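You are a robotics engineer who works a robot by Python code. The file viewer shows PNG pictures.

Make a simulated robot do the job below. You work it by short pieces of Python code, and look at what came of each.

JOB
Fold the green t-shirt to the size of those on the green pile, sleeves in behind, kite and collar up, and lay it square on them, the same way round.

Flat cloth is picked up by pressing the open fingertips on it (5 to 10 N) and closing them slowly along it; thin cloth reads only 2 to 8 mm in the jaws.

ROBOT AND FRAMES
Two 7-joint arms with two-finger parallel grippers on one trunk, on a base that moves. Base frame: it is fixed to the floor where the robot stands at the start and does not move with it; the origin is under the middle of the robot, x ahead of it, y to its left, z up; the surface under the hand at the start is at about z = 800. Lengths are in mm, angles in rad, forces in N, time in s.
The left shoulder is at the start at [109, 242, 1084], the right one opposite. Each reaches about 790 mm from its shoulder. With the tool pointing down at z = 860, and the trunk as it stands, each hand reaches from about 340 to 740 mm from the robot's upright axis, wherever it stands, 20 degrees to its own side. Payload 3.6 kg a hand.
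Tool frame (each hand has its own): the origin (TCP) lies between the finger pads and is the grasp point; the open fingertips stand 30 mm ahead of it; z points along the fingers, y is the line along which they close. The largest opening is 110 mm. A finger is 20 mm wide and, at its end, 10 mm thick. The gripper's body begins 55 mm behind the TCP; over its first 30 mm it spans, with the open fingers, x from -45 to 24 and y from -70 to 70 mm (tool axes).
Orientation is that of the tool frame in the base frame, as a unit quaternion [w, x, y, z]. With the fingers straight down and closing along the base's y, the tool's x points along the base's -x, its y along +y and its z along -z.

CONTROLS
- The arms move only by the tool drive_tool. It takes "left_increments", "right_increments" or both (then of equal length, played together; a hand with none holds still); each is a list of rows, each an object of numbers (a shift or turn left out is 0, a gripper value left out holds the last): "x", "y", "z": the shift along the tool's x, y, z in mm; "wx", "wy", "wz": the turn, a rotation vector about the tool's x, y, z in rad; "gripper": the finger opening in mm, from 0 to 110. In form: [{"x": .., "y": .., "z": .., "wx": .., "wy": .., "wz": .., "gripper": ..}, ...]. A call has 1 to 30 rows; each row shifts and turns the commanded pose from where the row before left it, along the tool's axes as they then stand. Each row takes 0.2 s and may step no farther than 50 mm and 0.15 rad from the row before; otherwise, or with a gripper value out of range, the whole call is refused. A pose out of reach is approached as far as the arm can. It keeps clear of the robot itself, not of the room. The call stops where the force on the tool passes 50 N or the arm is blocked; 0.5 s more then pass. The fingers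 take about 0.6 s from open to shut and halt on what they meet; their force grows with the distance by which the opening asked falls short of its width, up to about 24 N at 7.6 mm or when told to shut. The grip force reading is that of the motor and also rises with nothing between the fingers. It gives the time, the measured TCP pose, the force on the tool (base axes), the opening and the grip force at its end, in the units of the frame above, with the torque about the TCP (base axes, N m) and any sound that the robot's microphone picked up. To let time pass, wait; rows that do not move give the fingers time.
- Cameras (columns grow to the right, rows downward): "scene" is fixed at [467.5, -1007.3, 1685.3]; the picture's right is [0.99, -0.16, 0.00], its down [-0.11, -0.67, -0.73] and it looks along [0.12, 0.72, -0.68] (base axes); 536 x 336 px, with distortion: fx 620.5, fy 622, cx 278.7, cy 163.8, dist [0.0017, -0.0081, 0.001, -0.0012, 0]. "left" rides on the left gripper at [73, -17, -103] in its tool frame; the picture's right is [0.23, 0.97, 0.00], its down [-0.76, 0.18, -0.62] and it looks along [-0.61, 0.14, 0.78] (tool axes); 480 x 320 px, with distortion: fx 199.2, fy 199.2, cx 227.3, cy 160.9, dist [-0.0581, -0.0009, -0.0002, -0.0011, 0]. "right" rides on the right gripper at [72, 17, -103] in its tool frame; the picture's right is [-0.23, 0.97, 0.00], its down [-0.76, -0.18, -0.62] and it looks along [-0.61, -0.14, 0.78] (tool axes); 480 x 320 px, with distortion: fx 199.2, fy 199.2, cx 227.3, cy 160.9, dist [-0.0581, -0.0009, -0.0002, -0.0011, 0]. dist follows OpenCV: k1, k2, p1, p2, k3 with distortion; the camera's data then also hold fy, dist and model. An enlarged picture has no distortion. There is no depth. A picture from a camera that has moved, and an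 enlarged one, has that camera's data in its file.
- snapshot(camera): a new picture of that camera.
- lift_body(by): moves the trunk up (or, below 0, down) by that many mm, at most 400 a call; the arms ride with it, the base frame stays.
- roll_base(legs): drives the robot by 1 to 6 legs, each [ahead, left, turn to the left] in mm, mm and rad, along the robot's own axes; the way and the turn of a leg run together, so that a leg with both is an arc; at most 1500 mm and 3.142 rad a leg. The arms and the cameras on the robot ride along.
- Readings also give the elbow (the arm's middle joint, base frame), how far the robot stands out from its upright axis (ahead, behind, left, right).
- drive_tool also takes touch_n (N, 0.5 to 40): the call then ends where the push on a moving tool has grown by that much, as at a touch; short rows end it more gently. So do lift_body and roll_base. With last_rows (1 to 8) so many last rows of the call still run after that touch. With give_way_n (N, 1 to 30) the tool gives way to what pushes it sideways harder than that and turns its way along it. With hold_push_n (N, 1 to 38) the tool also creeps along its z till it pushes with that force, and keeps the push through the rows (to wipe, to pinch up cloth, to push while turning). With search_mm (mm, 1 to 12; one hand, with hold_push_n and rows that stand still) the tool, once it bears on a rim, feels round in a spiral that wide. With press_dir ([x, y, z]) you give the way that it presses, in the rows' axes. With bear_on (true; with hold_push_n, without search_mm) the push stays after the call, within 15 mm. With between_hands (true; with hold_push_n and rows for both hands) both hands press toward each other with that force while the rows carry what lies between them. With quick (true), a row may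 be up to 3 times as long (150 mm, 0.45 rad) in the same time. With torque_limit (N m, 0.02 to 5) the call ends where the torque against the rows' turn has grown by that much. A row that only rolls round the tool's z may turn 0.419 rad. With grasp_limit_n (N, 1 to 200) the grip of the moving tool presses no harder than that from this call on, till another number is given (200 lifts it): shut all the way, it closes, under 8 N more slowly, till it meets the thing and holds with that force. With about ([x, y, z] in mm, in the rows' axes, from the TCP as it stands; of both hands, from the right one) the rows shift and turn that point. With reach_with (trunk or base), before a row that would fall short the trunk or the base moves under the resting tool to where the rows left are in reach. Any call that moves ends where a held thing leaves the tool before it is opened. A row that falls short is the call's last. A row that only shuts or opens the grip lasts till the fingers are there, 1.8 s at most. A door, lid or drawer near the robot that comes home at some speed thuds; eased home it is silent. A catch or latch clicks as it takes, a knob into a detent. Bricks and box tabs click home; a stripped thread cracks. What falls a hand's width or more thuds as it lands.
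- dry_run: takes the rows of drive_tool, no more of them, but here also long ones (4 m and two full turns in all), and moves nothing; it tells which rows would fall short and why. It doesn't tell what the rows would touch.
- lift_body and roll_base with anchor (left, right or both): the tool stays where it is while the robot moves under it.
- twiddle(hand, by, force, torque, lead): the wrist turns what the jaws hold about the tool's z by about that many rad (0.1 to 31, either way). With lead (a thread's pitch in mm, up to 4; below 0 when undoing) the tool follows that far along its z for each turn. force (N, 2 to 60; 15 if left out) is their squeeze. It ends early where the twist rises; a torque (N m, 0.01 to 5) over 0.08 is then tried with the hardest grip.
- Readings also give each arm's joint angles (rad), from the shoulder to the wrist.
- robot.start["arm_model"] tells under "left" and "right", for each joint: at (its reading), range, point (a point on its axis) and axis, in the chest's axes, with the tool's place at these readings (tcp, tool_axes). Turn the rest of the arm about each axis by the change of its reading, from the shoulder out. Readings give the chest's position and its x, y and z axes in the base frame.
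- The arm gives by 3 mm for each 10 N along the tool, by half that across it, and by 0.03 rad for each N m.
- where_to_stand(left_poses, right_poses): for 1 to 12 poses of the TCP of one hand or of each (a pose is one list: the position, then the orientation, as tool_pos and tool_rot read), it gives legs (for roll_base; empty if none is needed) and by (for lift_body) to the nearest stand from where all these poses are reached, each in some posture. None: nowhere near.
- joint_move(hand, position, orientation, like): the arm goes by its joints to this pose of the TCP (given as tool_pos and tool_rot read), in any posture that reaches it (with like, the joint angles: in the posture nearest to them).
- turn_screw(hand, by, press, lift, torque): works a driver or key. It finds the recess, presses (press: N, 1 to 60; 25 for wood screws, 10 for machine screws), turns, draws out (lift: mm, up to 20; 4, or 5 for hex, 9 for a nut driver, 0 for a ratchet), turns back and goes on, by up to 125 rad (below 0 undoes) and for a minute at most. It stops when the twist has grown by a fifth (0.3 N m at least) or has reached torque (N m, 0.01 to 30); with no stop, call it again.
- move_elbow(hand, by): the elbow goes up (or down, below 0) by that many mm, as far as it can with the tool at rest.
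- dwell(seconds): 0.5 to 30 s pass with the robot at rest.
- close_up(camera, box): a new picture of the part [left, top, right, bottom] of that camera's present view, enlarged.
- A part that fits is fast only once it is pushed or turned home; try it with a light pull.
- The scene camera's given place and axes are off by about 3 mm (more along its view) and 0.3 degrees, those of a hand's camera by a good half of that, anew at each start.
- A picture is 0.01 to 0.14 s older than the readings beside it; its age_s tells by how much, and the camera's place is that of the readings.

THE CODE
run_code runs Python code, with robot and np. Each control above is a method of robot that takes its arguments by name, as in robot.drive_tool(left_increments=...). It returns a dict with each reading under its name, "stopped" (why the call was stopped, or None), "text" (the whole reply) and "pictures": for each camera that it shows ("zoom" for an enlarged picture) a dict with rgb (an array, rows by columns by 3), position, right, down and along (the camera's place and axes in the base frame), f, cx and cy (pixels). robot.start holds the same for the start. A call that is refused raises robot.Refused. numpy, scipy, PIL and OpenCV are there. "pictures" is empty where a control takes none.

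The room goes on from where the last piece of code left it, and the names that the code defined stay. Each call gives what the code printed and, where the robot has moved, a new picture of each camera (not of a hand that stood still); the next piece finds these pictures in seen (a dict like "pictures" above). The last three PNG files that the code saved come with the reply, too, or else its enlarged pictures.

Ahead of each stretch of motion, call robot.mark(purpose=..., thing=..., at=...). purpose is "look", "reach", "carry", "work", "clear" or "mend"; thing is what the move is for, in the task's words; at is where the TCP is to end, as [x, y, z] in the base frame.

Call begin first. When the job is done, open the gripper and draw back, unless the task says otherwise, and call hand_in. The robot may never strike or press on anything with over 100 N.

Request:
begin()

```text
The code runs in /workdir/runs/start0.
clock: 0.0
left_tool_pos: [346.5, 14.8, 1060.5]
left_tool_rot: [-0.003, 0.0, 1.0, 0.003]
left_wrist_force: [0.0, 0.0, 0.0]
left_ft_torque: [0.0, 0.0, 0.0]
left_grip_width: 110.0
left_grasp_force: 0.0
left_joint angles: [2.494, 0.288, -1.63, 2.018, 2.751, -1.724, 2.19]
left_elbow: [351.1, 302.0, 1274.1]
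right_tool_pos: [402.4, -403.7, 1068.1]
right_tool_rot: [-0.001, 0.004, 1.0, 0.0]
right_wrist_force: [0.0, 0.0, 0.0]
right_ft_torque: [0.0, 0.0, 0.0]
right_grip_width: 110.0
right_grasp_force: 0.1
right_joint angles: [1.944, -0.405, 1.103, 1.984, 0.145, 2.632, 0.382]
right_elbow: [402.1, -142.9, 1133.1]
trunk travel left (down, up): [-202.0, 561.0]
robot x, y, heading: [-0.2, -1.5, 0.004]
stands out: [480.0, 270.0, 360.0, 470.0]
chest position: [90.3, -0.2, 1088.8]
chest axes: [[0.9684, 0.0, -0.2494], [0.0, 1.0, 0.0001], [0.2494, -0.0001, 0.9684]]
at 0 s; pictures: scene, right, left
```

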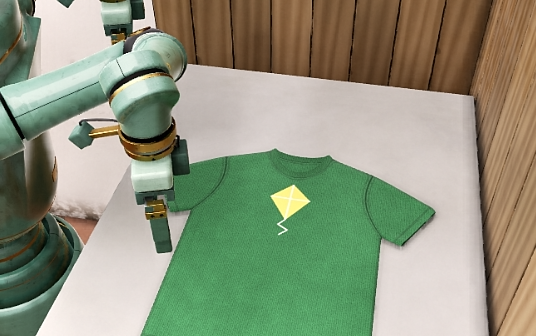

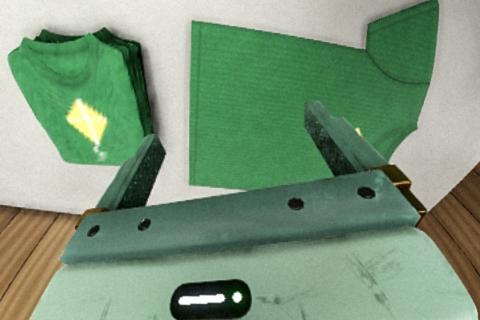

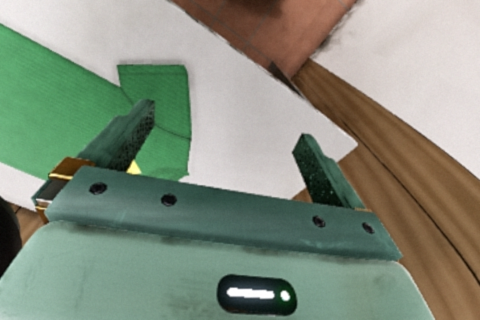

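```python
import numpy as np, cv2, json
from PIL import Image
S=robot.start
print(S.keys())
for k,v in S['pictures'].items():
    print(k,{a:(b if a!='rgb' else b.shape) for a,b in v.items()})
print(S['arm_model'])
for k,v in S['pictures'].items():
    Image.fromarray(v['rgb']).resize((v['rgb'].shape[1]*3,v['rgb'].shape[0]*3),Image.LANCZOS).save(f's_{k}.png')
```

```text
dict_keys(['stopped', 'text', 'clock', 'left_tool_pos', 'left_tool_rot', 'left_wrist_force', 'left_ft_torque', 'left_grip_width', 'left_grasp_force', 'left_joint angles', 'left_elbow', 'right_tool_pos', 'right_tool_rot', 'right_wrist_force', 'right_ft_torque', 'right_grip_width', 'right_grasp_force', 'right_joint angles', 'right_elbow', 'trunk travel left (down, up)', 'robot x, y, heading', 'stands out', 'chest position', 'chest axes', 'pictures', 'arm_model'])
scene {'position': array([  467.5, -1007.3,  1685.3]), 'right': array([ 0.9867, -0.1624,  0.    ]), 'down': array([-0.1103, -0.6703, -0.7338]), 'along': array([ 0.1192,  0.7241, -0.6793]), 'f': 620.5, 'cx': 278.7, 'cy': 163.8, 'fy': 622.0, 'dist': array([ 0.0017, -0.0081,  0.001 , -0.0012,  0.    ]), 'model': 'radial', 'age_s': 0.089, 'rgb': (336, 536, 3)}
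right {'position': array([ 330.3, -386. , 1171.4]), 'right': array([2.370e-01, 9.715e-01, 9.000e-04]), 'down': array([ 0.7609, -0.1862,  0.6216]), 'along': array([ 0.6041, -0.1466, -0.7833]), 'f': 199.2, 'cx': 227.3, 'cy': 160.9, 'fy': 199.2, 'dist': array([-0.0581, -0.0009, -0.0002, -0.0011,  0.    ]), 'model': 'radial', 'age_s': 0.069, 'rgb': (320, 480, 3)}
left {'position': array([ 275.3,   -3.5, 1164.6]), 'right': array([-0.2252,  0.9742,  0.009 ]), 'down': array([0.7659, 0.1713, 0.6196]), 'along': array([ 0.6021,  0.1465, -0.7848]), 'f': 199.2, 'cx': 227.3, 'cy': 160.9, 'fy': 199.2, 'dist': array([-0.0581, -0.0009, -0.0002, -0.0011,  0.    ]), 'model': 'radial', 'age_s': 0.088, 'rgb': (320, 480, 3)}
{'left': {'at': [2.49425, 0.28728, -1.63014, 2.01812, 2.75046, -1.72473, 2.19004], 'range': [[-1.15192, 2.96706], [-0.40143, 2.56563], [-2.56563, 2.56563], [0.03491, 2.51327], [-2.86234, 2.86234], [-2.86234, 2.86234], [-3.00197, 3.00197]], 'point': [[19.3, 173.7, 0.1], [19.3, 241.8, 0.1], [73.4, 268.3, 71.8], [205.9, 302.3, 244.5], [218.9, 206.8, 252.3], [208.4, 13.8, 221.0], [221.8, 14.1, 167.7]], 'axis': [[0.0, -1.0, 0.0001], [-0.7981, 0.0, 0.6025], [-0.5778, -0.2834, -0.7654], [0.7866, 0.0568, -0.6149], [0.0536, 0.9857, 0.1596], [-0.8059, 0.4999, 0.3171], [-0.2431, -0.0067, 0.97]], 'slides': [False, False, False, False, False, False, False], 'tcp': [254.6, 15.0, 36.7], 'tool_axes': [[-0.97, 0.0009, -0.2431], [-0.0008, 1.0, 0.0067], [0.2431, 0.0067, -0.97]]}, 'right': {'at': [1.94447, -0.40474, 1.10305, 1.98392, 0.14434, 2.63213, 0.3817], 'range': [[-1.15192, 2.96706], [-0.40143, 2.56563], [-2.56563, 2.56563], [0.03491, 2.51327], [-2.86234, 2.86234], [-2.86234, 2.86234], [-3.00197, 3.00197]], 'point': [[19.3, -173.6, 0.1], [19.3, -241.7, 0.2], [99.3, -204.8, 31.6], [290.9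, -142.7, 121.0], [297.7, -225.6, 170.2], [259.6, -403.7, 242.2], [273.2, -403.7, 188.9]], 'axis': [[0.0, -1.0, 0.0001], [0.3656, -0.0001, -0.9308], [0.8556, 0.3938, 0.3361], [0.4916, -0.4145, -0.7658], [-0.1948, -0.9095, 0.3673], [0.4295, -0.8062, -0.4068], [0.2476, 0.0004, -0.9689]], 'slides': [False, False, False, False, False, False, False], 'tcp': [306.6, -403.6, 58.1], 'tool_axes': [[-0.9688, 0.0088, -0.2476], [0.0084, 1.0, 0.0026], [0.2476, 0.0004, -0.9689]]}}
at 0 s; pictures: s_scene.png, s_right.png, s_left.png
```

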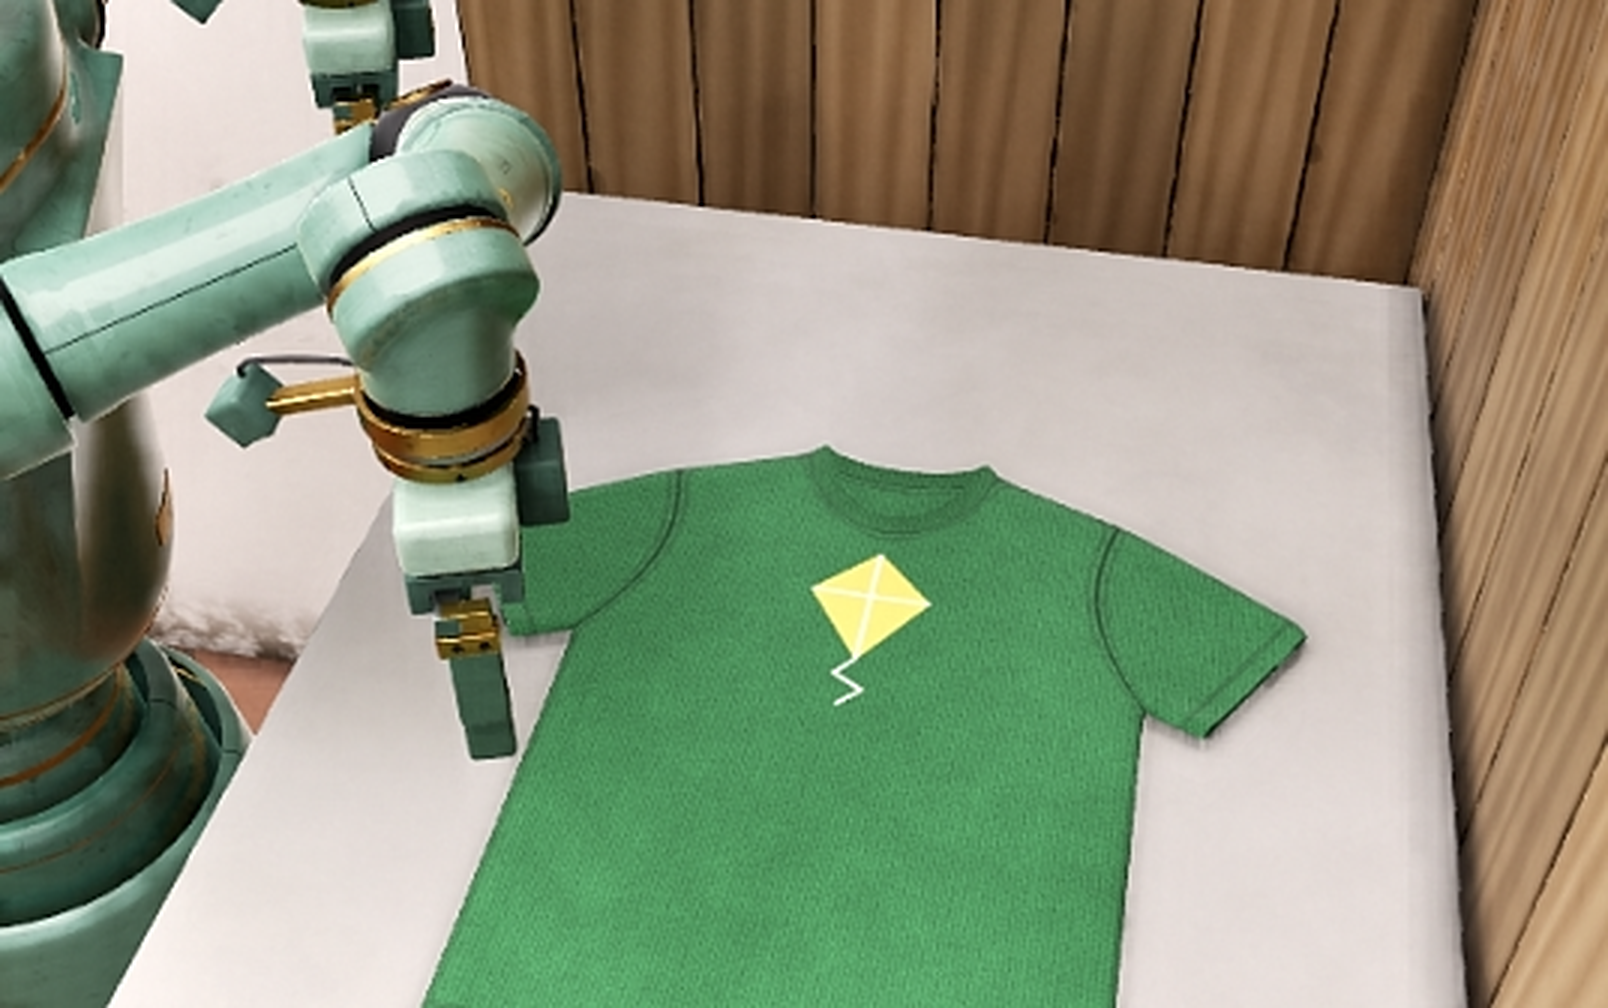

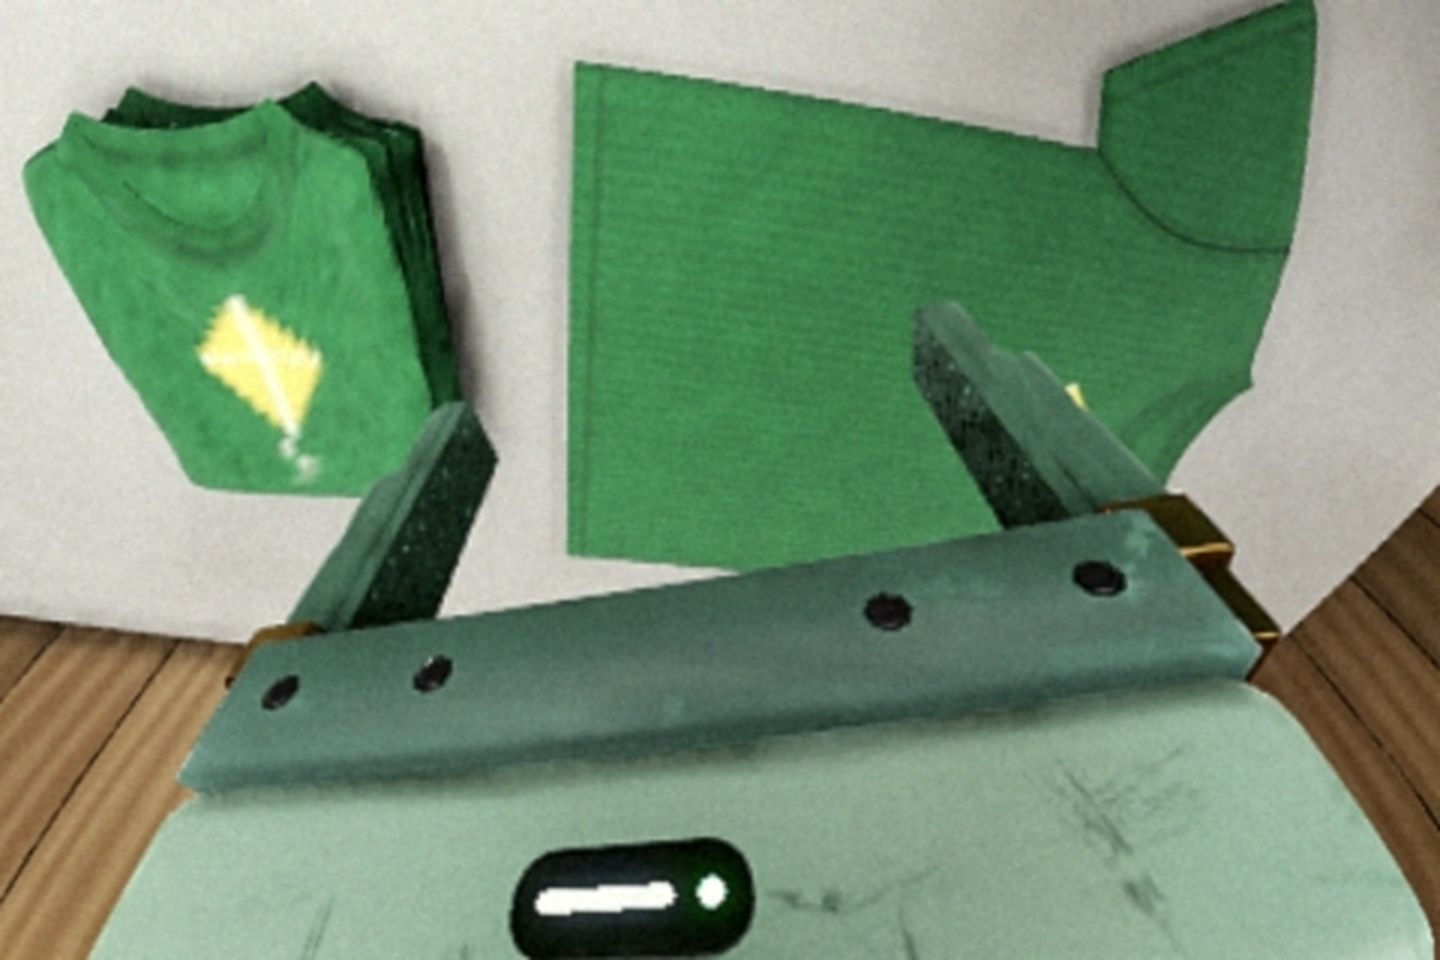

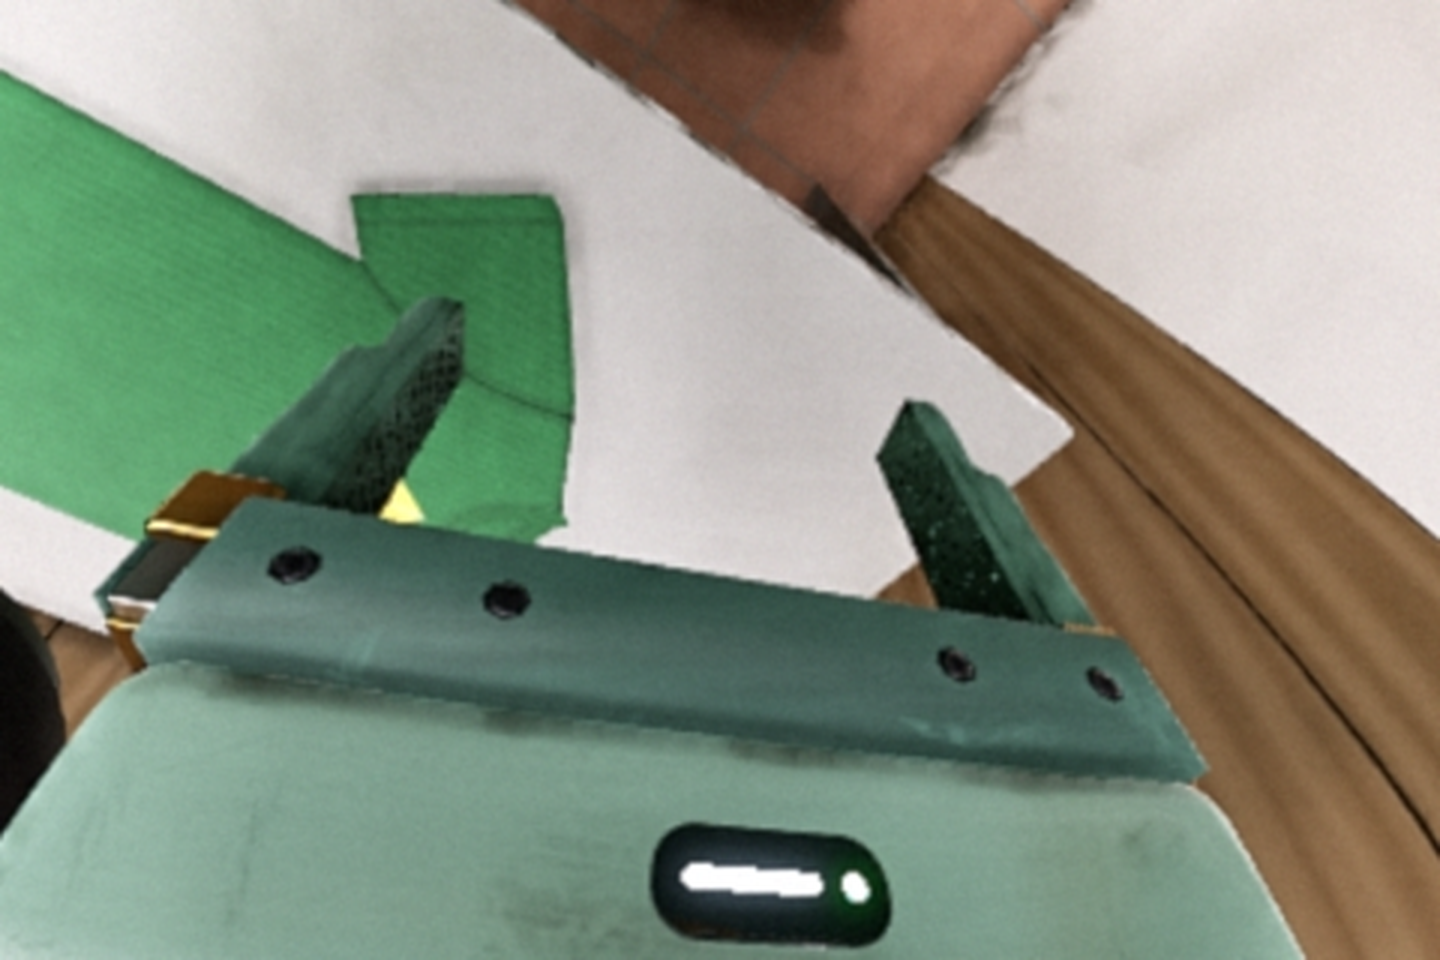

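```python
from PIL import ImageDraw
def KD(p):
    K=np.array([[p['f'],0,p['cx']],[0,p.get('fy',p['f']),p['cy']],[0,0,1.]])
    D=np.array(p.get('dist',np.zeros(5)),float)
    R=np.array([p['right'],p['down'],p['along']],float)
    return K,D,R,np.array(p['position'],float)
def ray(p,u,v):
    K,D,R,c=KD(p)
    n=cv2.undistortPointsIter(np.array([[[u,v]]],float),K,D,None,None,(3,100,1e-9))[0,0]
    d=R.T@np.array([n[0],n[1],1.]); return c,d/np.linalg.norm(d)
def px2w(p,u,v,z=800):
    c,d=ray(p,u,v); return c+d*(z-c[2])/d[2]
def w2px(p,P):
    K,D,R,c=KD(p)
    Q=(np.asarray(P,float).reshape(-1,3)-c)@R.T
    x=Q[:,0]/Q[:,2];y=Q[:,1]/Q[:,2];r2=x*x+y*y
    rad=1+D[0]*r2+D[1]*r2**2+D[4]*r2**3
    xd=x*rad+2*D[2]*x*y+D[3]*(r2+2*x*x); yd=y*rad+D[2]*(r2+2*y*y)+2*D[3]*x*y
    uv=np.stack([K[0,0]*xd+K[0,2],K[1,1]*yd+K[1,2]],1)
    uv[(Q[:,2]<=1)|(r2>4.5)]=-1e4
    return uv
def tri(obs):
    A=np.zeros((3,3));b=np.zeros(3);rs=[]
    for p,u,v in obs:
        c,d=ray(p,u,v);M=np.eye(3)-np.outer(d,d);A+=M;b+=M@c;rs.append((c,M))
    X=np.linalg.solve(A,b);return X,[round(float(np.linalg.norm(M@(X-c))),1) for c,M in rs]
def ortho(p,z=800,xr=(100,1000),yr=(-1000,400),s=1.0,grid=50,name=None):
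    # picture: up=+x, left=+y
    xs=np.arange(xr[1],xr[0],-1/s);ys=np.arange(yr[1],yr[0],-1/s)
    X,Y=np.meshgrid(xs,ys,indexing='ij')
    uv=w2px(p,np.stack([X.ravel(),Y.ravel(),np.full(X.size,z)],1)).astype(np.float32)
    im=cv2.remap(p['rgb'],uv[:,0].reshape(X.shape),uv[:,1].reshape(X.shape),cv2.INTER_CUBIC)
    I=Image.fromarray(im);d=ImageDraw.Draw(I,'RGBA')
    if grid:
        for x in range(int(np.ceil(xr[0]/grid))*grid,int(xr[1])+1,grid):
            r=(xr[1]-x)*s;d.line([(0,r),(I.width,r)],fill=(255,0,0,90 if x%100==0 else 40));d.text((2,r),str(x),fill=(0,0,255,255))
        for y in range(int(np.ceil(yr[0]/grid))*grid,int(yr[1])+1,grid):
            c=(yr[1]-y)*s;d.line([(c,0),(c,I.height)],fill=(255,0,0,90 if y%100==0 else 40));d.text((c+2,2),str(y),fill=(0,0,255,255))
    if name:I.save(name)
    return I
P0=S['pictures']
for k in P0: ortho(P0[k],name=f'o_{k}.png',yr=(-1000,500))
```

```text
at 0 s; pictures: o_scene.png, o_right.png, o_left.png
```

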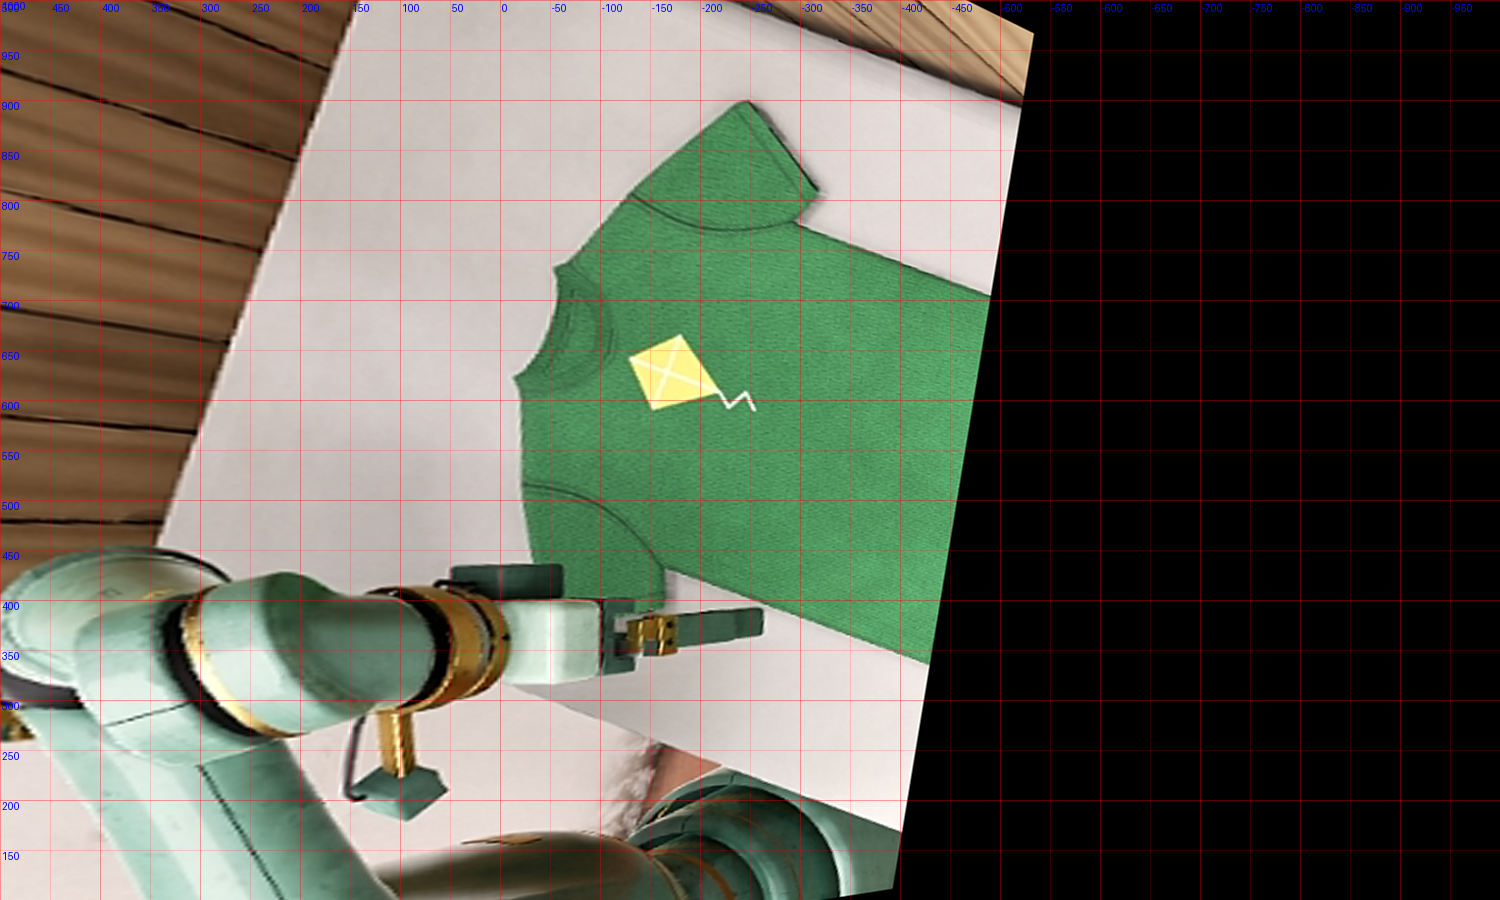

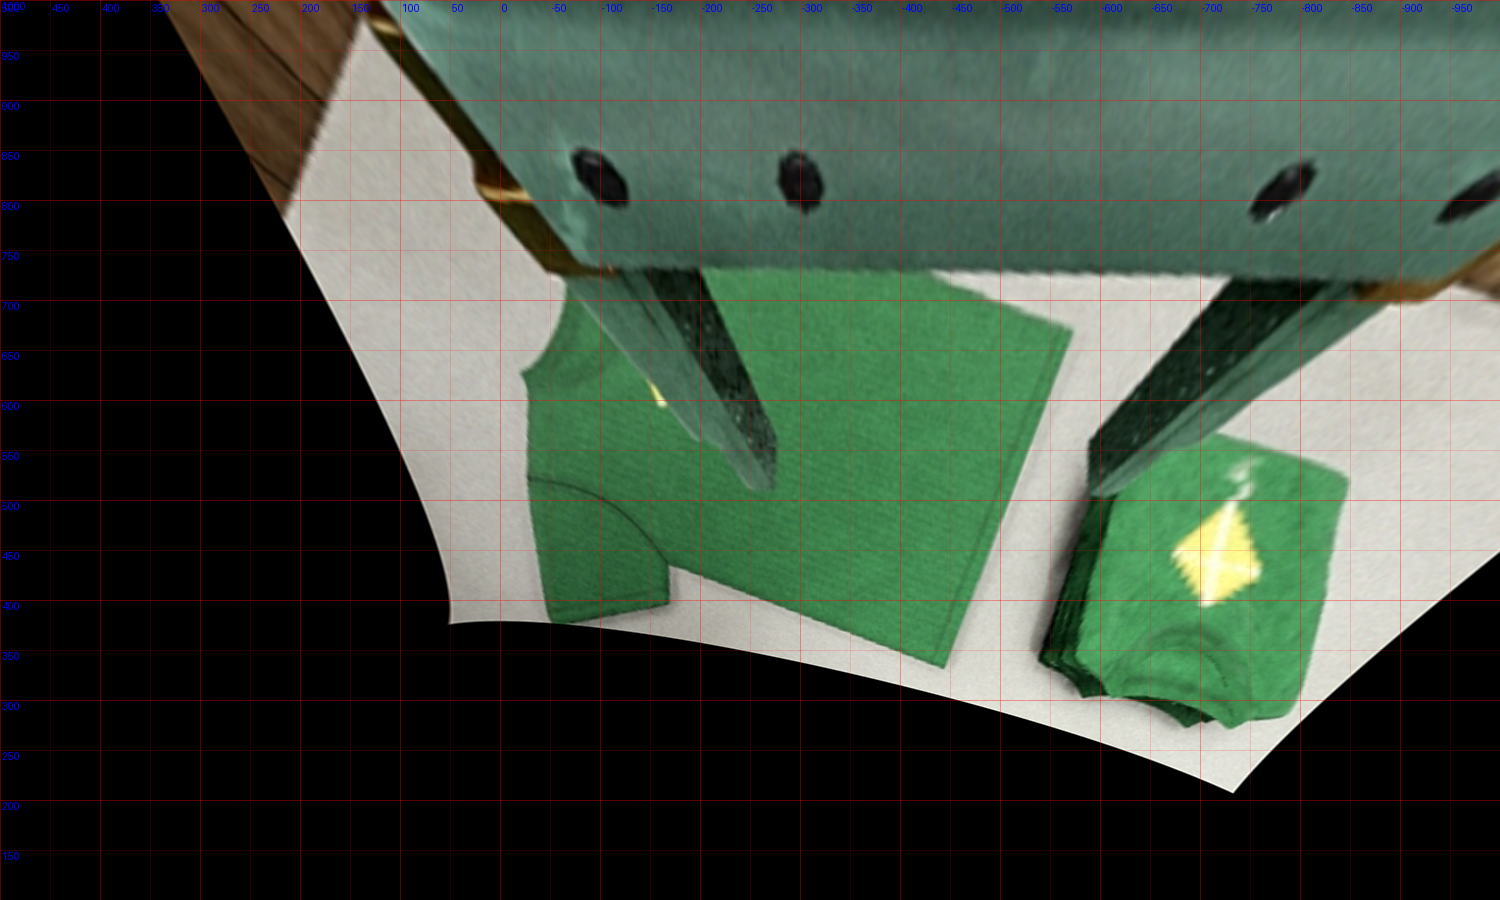

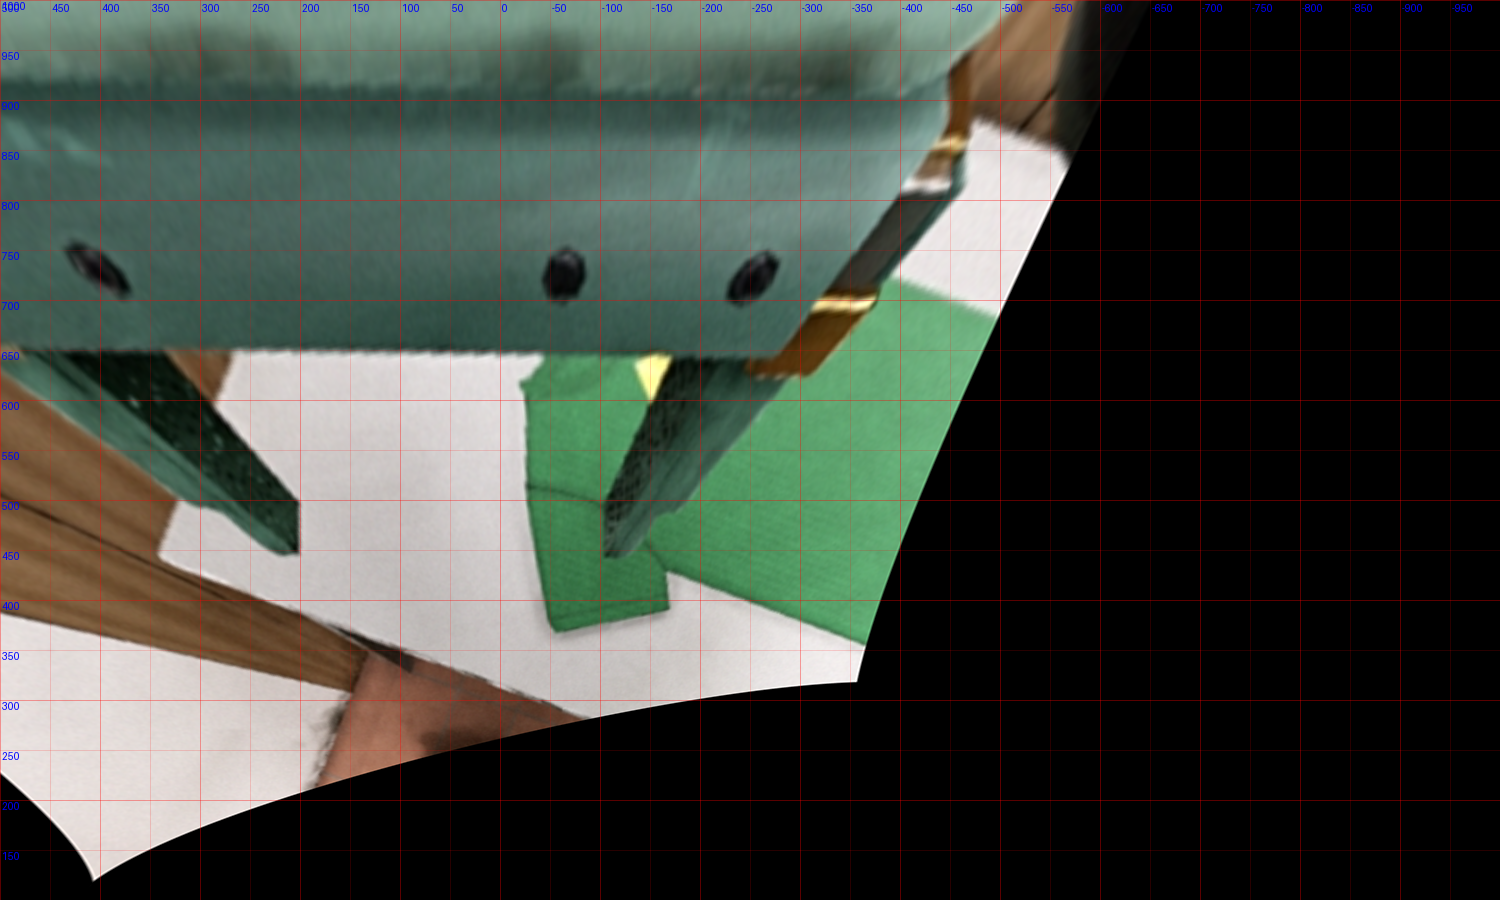

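```python
r=robot.close_up(camera='right',box=[0,10,180,180]); Z1=r['pictures']['zoom']; print({a:(b if a!='rgb' else b.shape) for a,b in Z1.items()})
Image.fromarray(Z1['rgb']).save('z1.png')
r=robot.close_up(camera='scene',box=[160,130,450,336]); Z2=r['pictures']['zoom']; print({a:(b if a!='rgb' else b.shape) for a,b in Z2.items()})
Image.fromarray(Z2['rgb']).save('z2.png')
r=robot.close_up(camera='right',box=[170,0,460,210]); Z3=r['pictures']['zoom']; print({a:(b if a!='rgb' else b.shape) for a,b in Z3.items()})
Image.fromarray(Z3['rgb']).save('z3.png')
```

```text
{'position': array([ 330.3, -386. , 1171.4]), 'right': array([2.370e-01, 9.715e-01, 9.000e-04]), 'down': array([ 0.7609, -0.1862,  0.6216]), 'along': array([ 0.6041, -0.1466, -0.7833]), 'f': 319.6, 'cx': 493.1, 'cy': 286.1, 'age_s': 0.069, 'rgb': (320, 480, 3)}
{'position': array([  467.5, -1007.3,  1685.3]), 'right': array([ 0.9867, -0.1624,  0.    ]), 'down': array([-0.1103, -0.6703, -0.7338]), 'along': array([ 0.1192,  0.7241, -0.6793]), 'f': 1002.3, 'cx': 225.2, 'cy': 54.5, 'age_s': 0.089, 'rgb': (332, 536, 3)}
{'position': array([ 330.3, -386. , 1171.4]), 'right': array([2.370e-01, 9.715e-01, 9.000e-04]), 'down': array([ 0.7609, -0.1862,  0.6216]), 'along': array([ 0.6041, -0.1466, -0.7833]), 'f': 251.0, 'cx': 95.9, 'cy': 250.3, 'age_s': 0.069, 'rgb': (320, 480, 3)}
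at 0 s; pictures: z1.png, z2.png, z3.png
```

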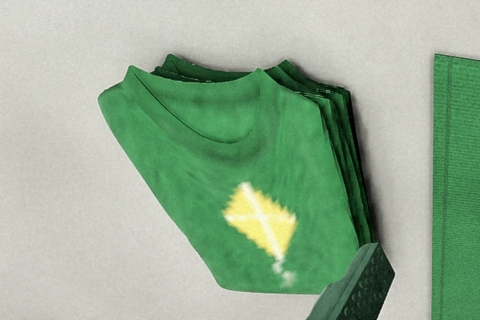

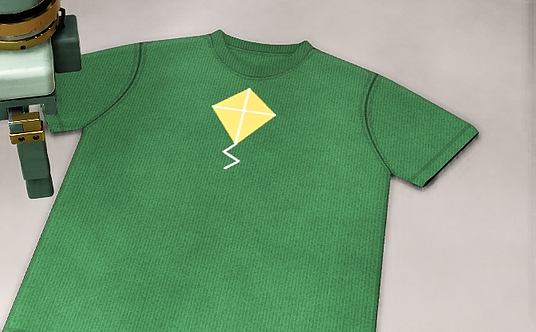

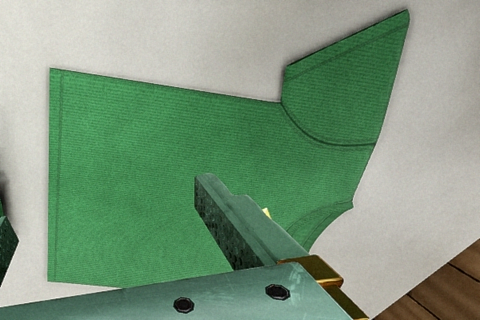

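```python
def up(p,name,k=3):
    Image.fromarray(p['rgb']).resize((p['rgb'].shape[1]*k,p['rgb'].shape[0]*k),Image.LANCZOS).save(name)
up(Z1,'z1.png')
r=robot.close_up(camera='right',box=[85,15,175,75]); Z4=r['pictures']['zoom']; up(Z4,'z4.png')
r=robot.close_up(camera='right',box=[100,80,190,150]); Z5=r['pictures']['zoom']; up(Z5,'z5.png')
```

```text
at 0 s; pictures: z1.png, z4.png, z5.png
```

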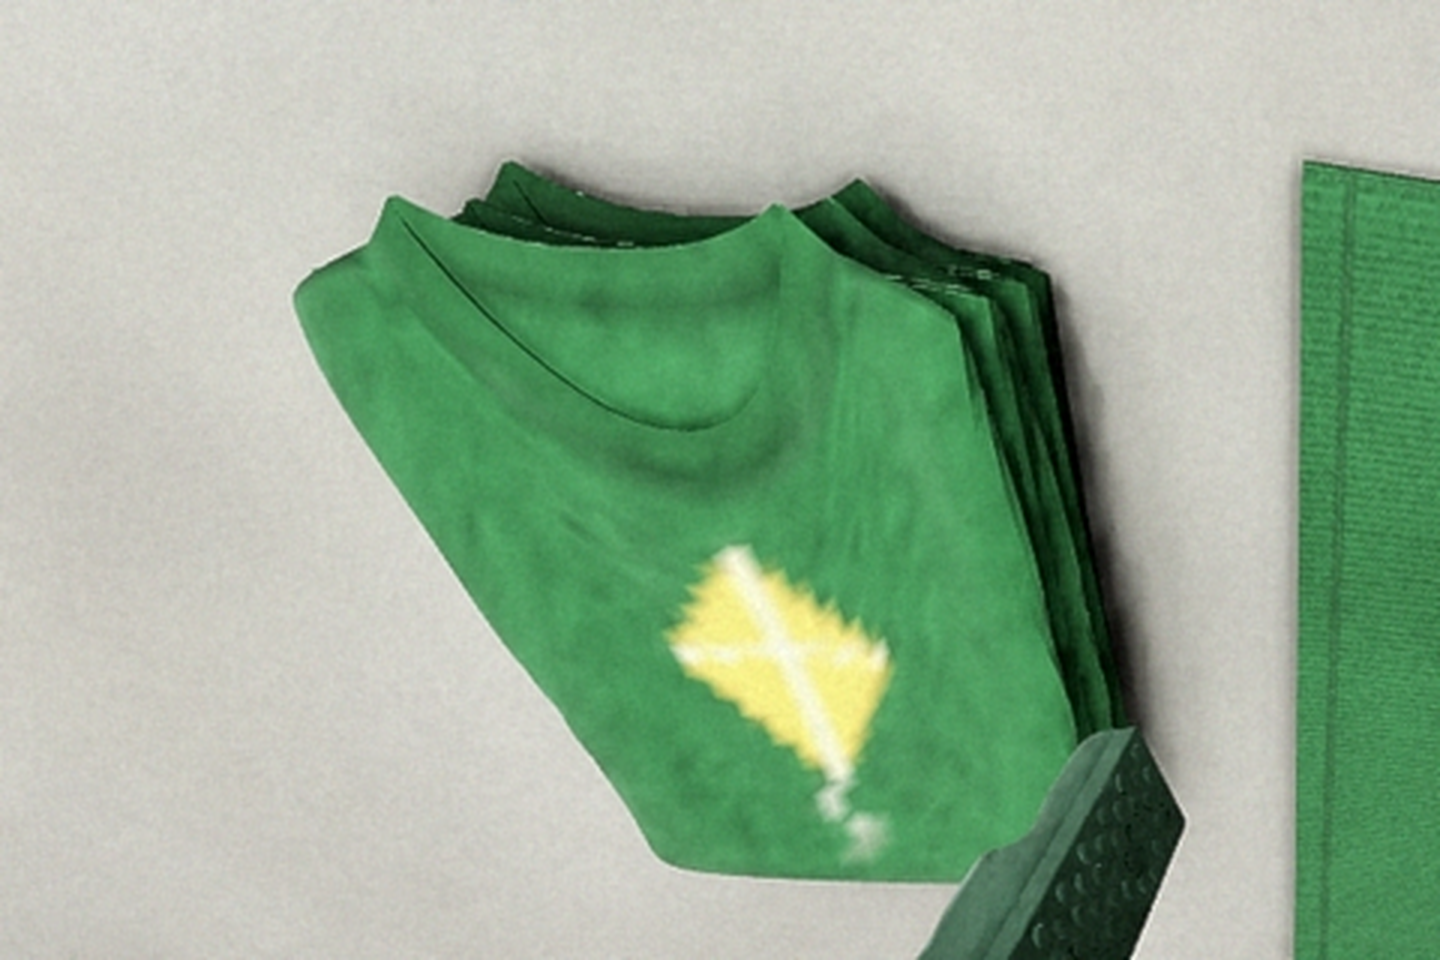

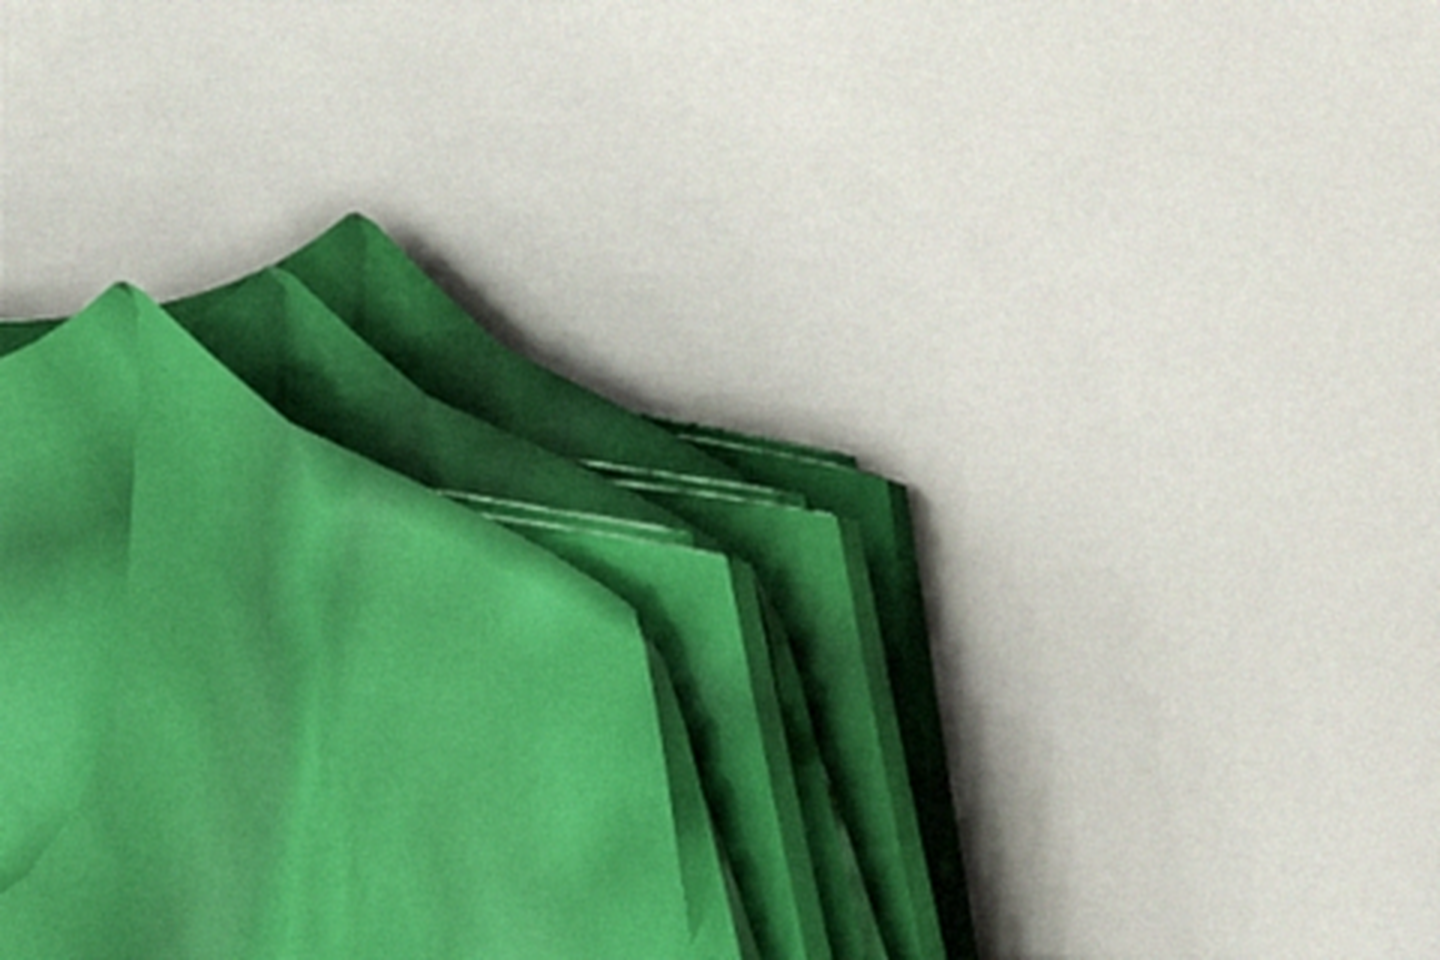

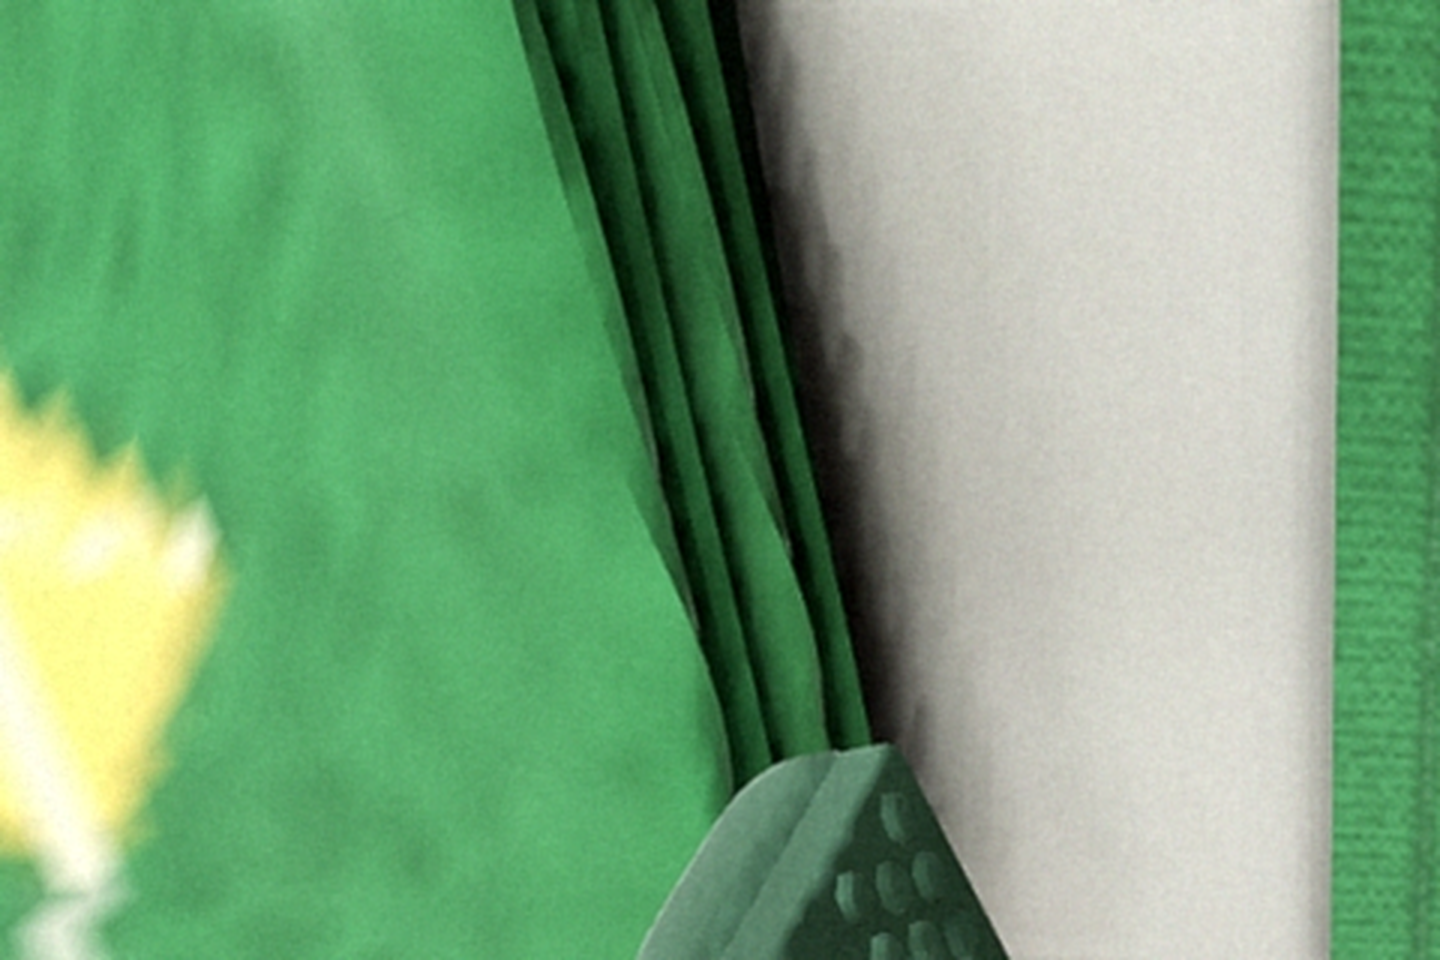

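```python
def u3(x): return (x+0.5)/3-0.5
sc,ri,le=P0['scene'],P0['right'],P0['left']
pts={
'collar near':[(sc,826,446),(ri,1251,384),(le,566,524)],
'armpit near':[(sc,573,628),(ri,1099,150),(le,362,262)],
'shoulder near':[(sc,682,469),(ri,1289,249),(le,573,416)],
'cuff low near':[(sc,508,634),(ri,1105,73),(le,352,196)],
'kite near':[(sc,811,589),(ri,1076,383),(le,401,479)],
}
for k,o in pts.items():
    X,e=tri([(p,u3(u),u3(v)) for p,u,v in o]);print(k,X.round(1),e)
for n,p,u,v in [('hem near',ri,577,61),('hem far',ri,568,553),('armpit far',sc,1143,712),('armpit near',sc,573,628),('collar far',sc,990,465),('collar near',sc,826,446),('cuff top far',sc,1307,636),('cuff low far',sc,1205,737),('cuff top near',le,556,196),('table fl',le,1074,432),('table bl',sc,1422,290),('front edge',sc,107,1005),('front edge',sc,390,495),('back',sc,1470,1000)]:
    print(n,px2w(p,u3(u),u3(v),803).round(1))
```

```text
collar near [622.4 -19.6 800.1] [3.7, 3.7, 4.0]
armpit near [ 433.3 -165.7  800.4] [1.6, 3.6, 3.3]
shoulder near [517.9 -25.7 799.7] [2.9, 4.1, 4.7]
cuff low near [ 393.  -167.6  803.2] [2.6, 4.3, 2.5]
kite near [ 594.9 -153.3  799. ] [4.3, 4.2, 4.6]
hem near [ 331.7 -441.9  803. ]
hem far [ 665.4 -570.1  803. ]
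armpit far [ 776.8 -294.5  803. ]
armpit near [ 432.9 -166.1  803. ]
collar far [734.  -56.3 803. ]
collar near [622.4 -17.3 803. ]
cuff top far [ 899.2 -250.   803. ]
cuff low far [ 808.7 -319.9  803. ]
cuff top near [366.9 -52.3 803. ]
table fl [441.  338.2 803. ]
table bl [1117.4   90.3  803. ]
front edge [ 169.7 -402.1  803. ]
front edge [314.8 -18.8 803. ]
back [ 894.2 -518.8  803. ]
at 0 s; pictures: none, as the robot has not moved
```

```python
TH=-0.362
eu=np.array([np.cos(TH),np.sin(TH),0]);ev=np.array([-np.sin(TH),np.cos(TH),0]);ez=np.array([0,0,1.])
RT=np.stack([eu,ev,ez],1)
def T2W(p): return RT@np.asarray(p,float)
def W2T(p): return RT.T@np.asarray(p,float)
def orthoT(p,z=802,ur=(250,1050),vr=(-800,500),s=1.0,grid=50,name=None):
    us=np.arange(ur[1],ur[0],-1/s);vs=np.arange(vr[1],vr[0],-1/s)
    U,V=np.meshgrid(us,vs,indexing='ij')
    W=np.stack([U.ravel(),V.ravel(),np.full(U.size,z)],1)@RT.T
    uv=w2px(p,W).astype(np.float32)
    im=cv2.remap(p['rgb'],uv[:,0].reshape(U.shape),uv[:,1].reshape(U.shape),cv2.INTER_CUBIC)
    I=Image.fromarray(im);d=ImageDraw.Draw(I,'RGBA')
    if grid:
        for x in range(int(np.ceil(ur[0]/grid))*grid,int(ur[1])+1,grid):
            r=(ur[1]-x)*s;d.line([(0,r),(I.width,r)],fill=(255,0,0,90 if x%100==0 else 40));d.text((2,r),str(x),fill=(0,0,255,255))
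        for y in range(int(np.ceil(vr[0]/grid))*grid,int(vr[1])+1,grid):
            c=(vr[1]-y)*s;d.line([(c,0),(c,I.height)],fill=(255,0,0,90 if y%100==0 else 40));d.text((c+2,2),str(y),fill=(0,0,255,255))
    if name:I.save(name)
    return I
def pT(p,u,v,z=802,k=3): return W2T(px2w(p,(u+.5)/k-.5,(v+.5)/k-.5,z)).round(1)
for n,p,u,v in [('hem near',ri,577,61),('hem far',ri,568,553),('armpit far',sc,1143,712),('armpit near',sc,573,628),('armpit near',ri,1099,150),('collar far',sc,990,465),('collar near',sc,826,446),('collar near',ri,1251,384),('shoulder far',sc,1117,528),('shoulder near',sc,682,469),('cuff top far',sc,1307,636),('cuff low far',sc,1205,737),('cuff top near',le,556,196),('cuff low near',le,352,196),('kite top',sc,882,554),('kite bottom',sc,857,657),('kite l',sc,811,589),('kite r',sc,931,604),('tail',sc,835,705),('table fl',le,1074,432),('table bl',sc,1422,290),('front edge',sc,107,1005),('front edge',sc,390,495),('back',sc,1470,1000),('back',ri,0,615)]:
    print(n,pT(p,u,v))
for z in (830,840,850,860):
    print(z,[ (n,pT(Z1,u,v,z)[:2].tolist()) for n,u,v in [('cR',393,197),('cL',778,205),('kt',735,548),('kb',843,775),('kr',668,645),('kl',890,658)]])
print('bottom collar',[pT(Z1,u,v,812) for u,v in [(511,162),(860,180)]], pT(Z1,1050,272,802),pT(Z1,1128,725,802))
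orthoT(sc,name='o1.png');orthoT(ri,name='o2.png');orthoT(Z1,z=845,ur=(400,850),vr=(-650,-250),s=2.5,name='o3.png')
```

```text
hem near [ 466.7 -295.9  802. ]
hem far [ 825.2 -297.7  802. ]
armpit far [8.308e+02 6.000e-01 8.020e+02]
armpit near [463.3  -1.1 802. ]
armpit near [467.4  -2.3 802. ]
collar far [706.2 208.4 802. ]
collar near [588.  205.3 802. ]
collar near [591.8 198.7 802. ]
shoulder far [800.4 161.8 802. ]
shoulder near [493.  161.1 802. ]
cuff top far [929.6  85.6 802. ]
cuff low far [869.6 -11.9 802. ]
cuff top near [361.9  80.9 802. ]
cuff low near [424.7 -17.9 802. ]
kite top [647.2 105.1 802. ]
kite bottom [648.3  10.4 802. ]
kite l [607.1  63.6 802. ]
kite r [687.1  65.7 802. ]
tail [642.5 -31.6 802. ]
table fl [292.7 473.5 802. ]
table bl [1013.2  481.6  802. ]
front edge [ 300.5 -315.4  802. ]
front edge [300.5  94.9 802. ]
back [1020.2 -167.8  802. ]
back [1006.  -916.2  802. ]
830 [('cR', [507.1, -557.5]), ('cL', [495.3, -446.1]), ('kt', [604.7, -495.3]), ('kb', [702.0, -484.7]), ('kr', [647.8, -534.5]), ('kl', [643.1, -450.9])]
840 [('cR', [505.3, -548.3]), ('cL', [493.9, -440.2]), ('kt', [600.1, -487.9]), ('kb', [694.5, -477.7]), ('kr', [641.9, -526.0]), ('kl', [637.3, -444.9])]
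850 [('cR', [503.5, -539.1]), ('cL', [492.4, -434.3]), ('kt', [595.4, -480.6]), ('kb', [687.0, -470.6]), ('kr', [636.0, -517.5]), ('kl', [631.5, -438.8])]
860 [('cR', [501.7, -530.0]), ('cL', [490.9, -428.3]), ('kt', [590.8, -473.2]), ('kb', [679.5, -463.6]), ('kr', [630.1, -509.0]), ('kl', [625.7, -432.8])]
bottom collar [array([ 496.5, -533.5,  812. ]), array([ 488.2, -429.8,  812. ])] [ 507.6 -379.5  802. ] [ 680.2 -371.8  802. ]
at 0 s; pictures: o1.png, o2.png, o3.png
```

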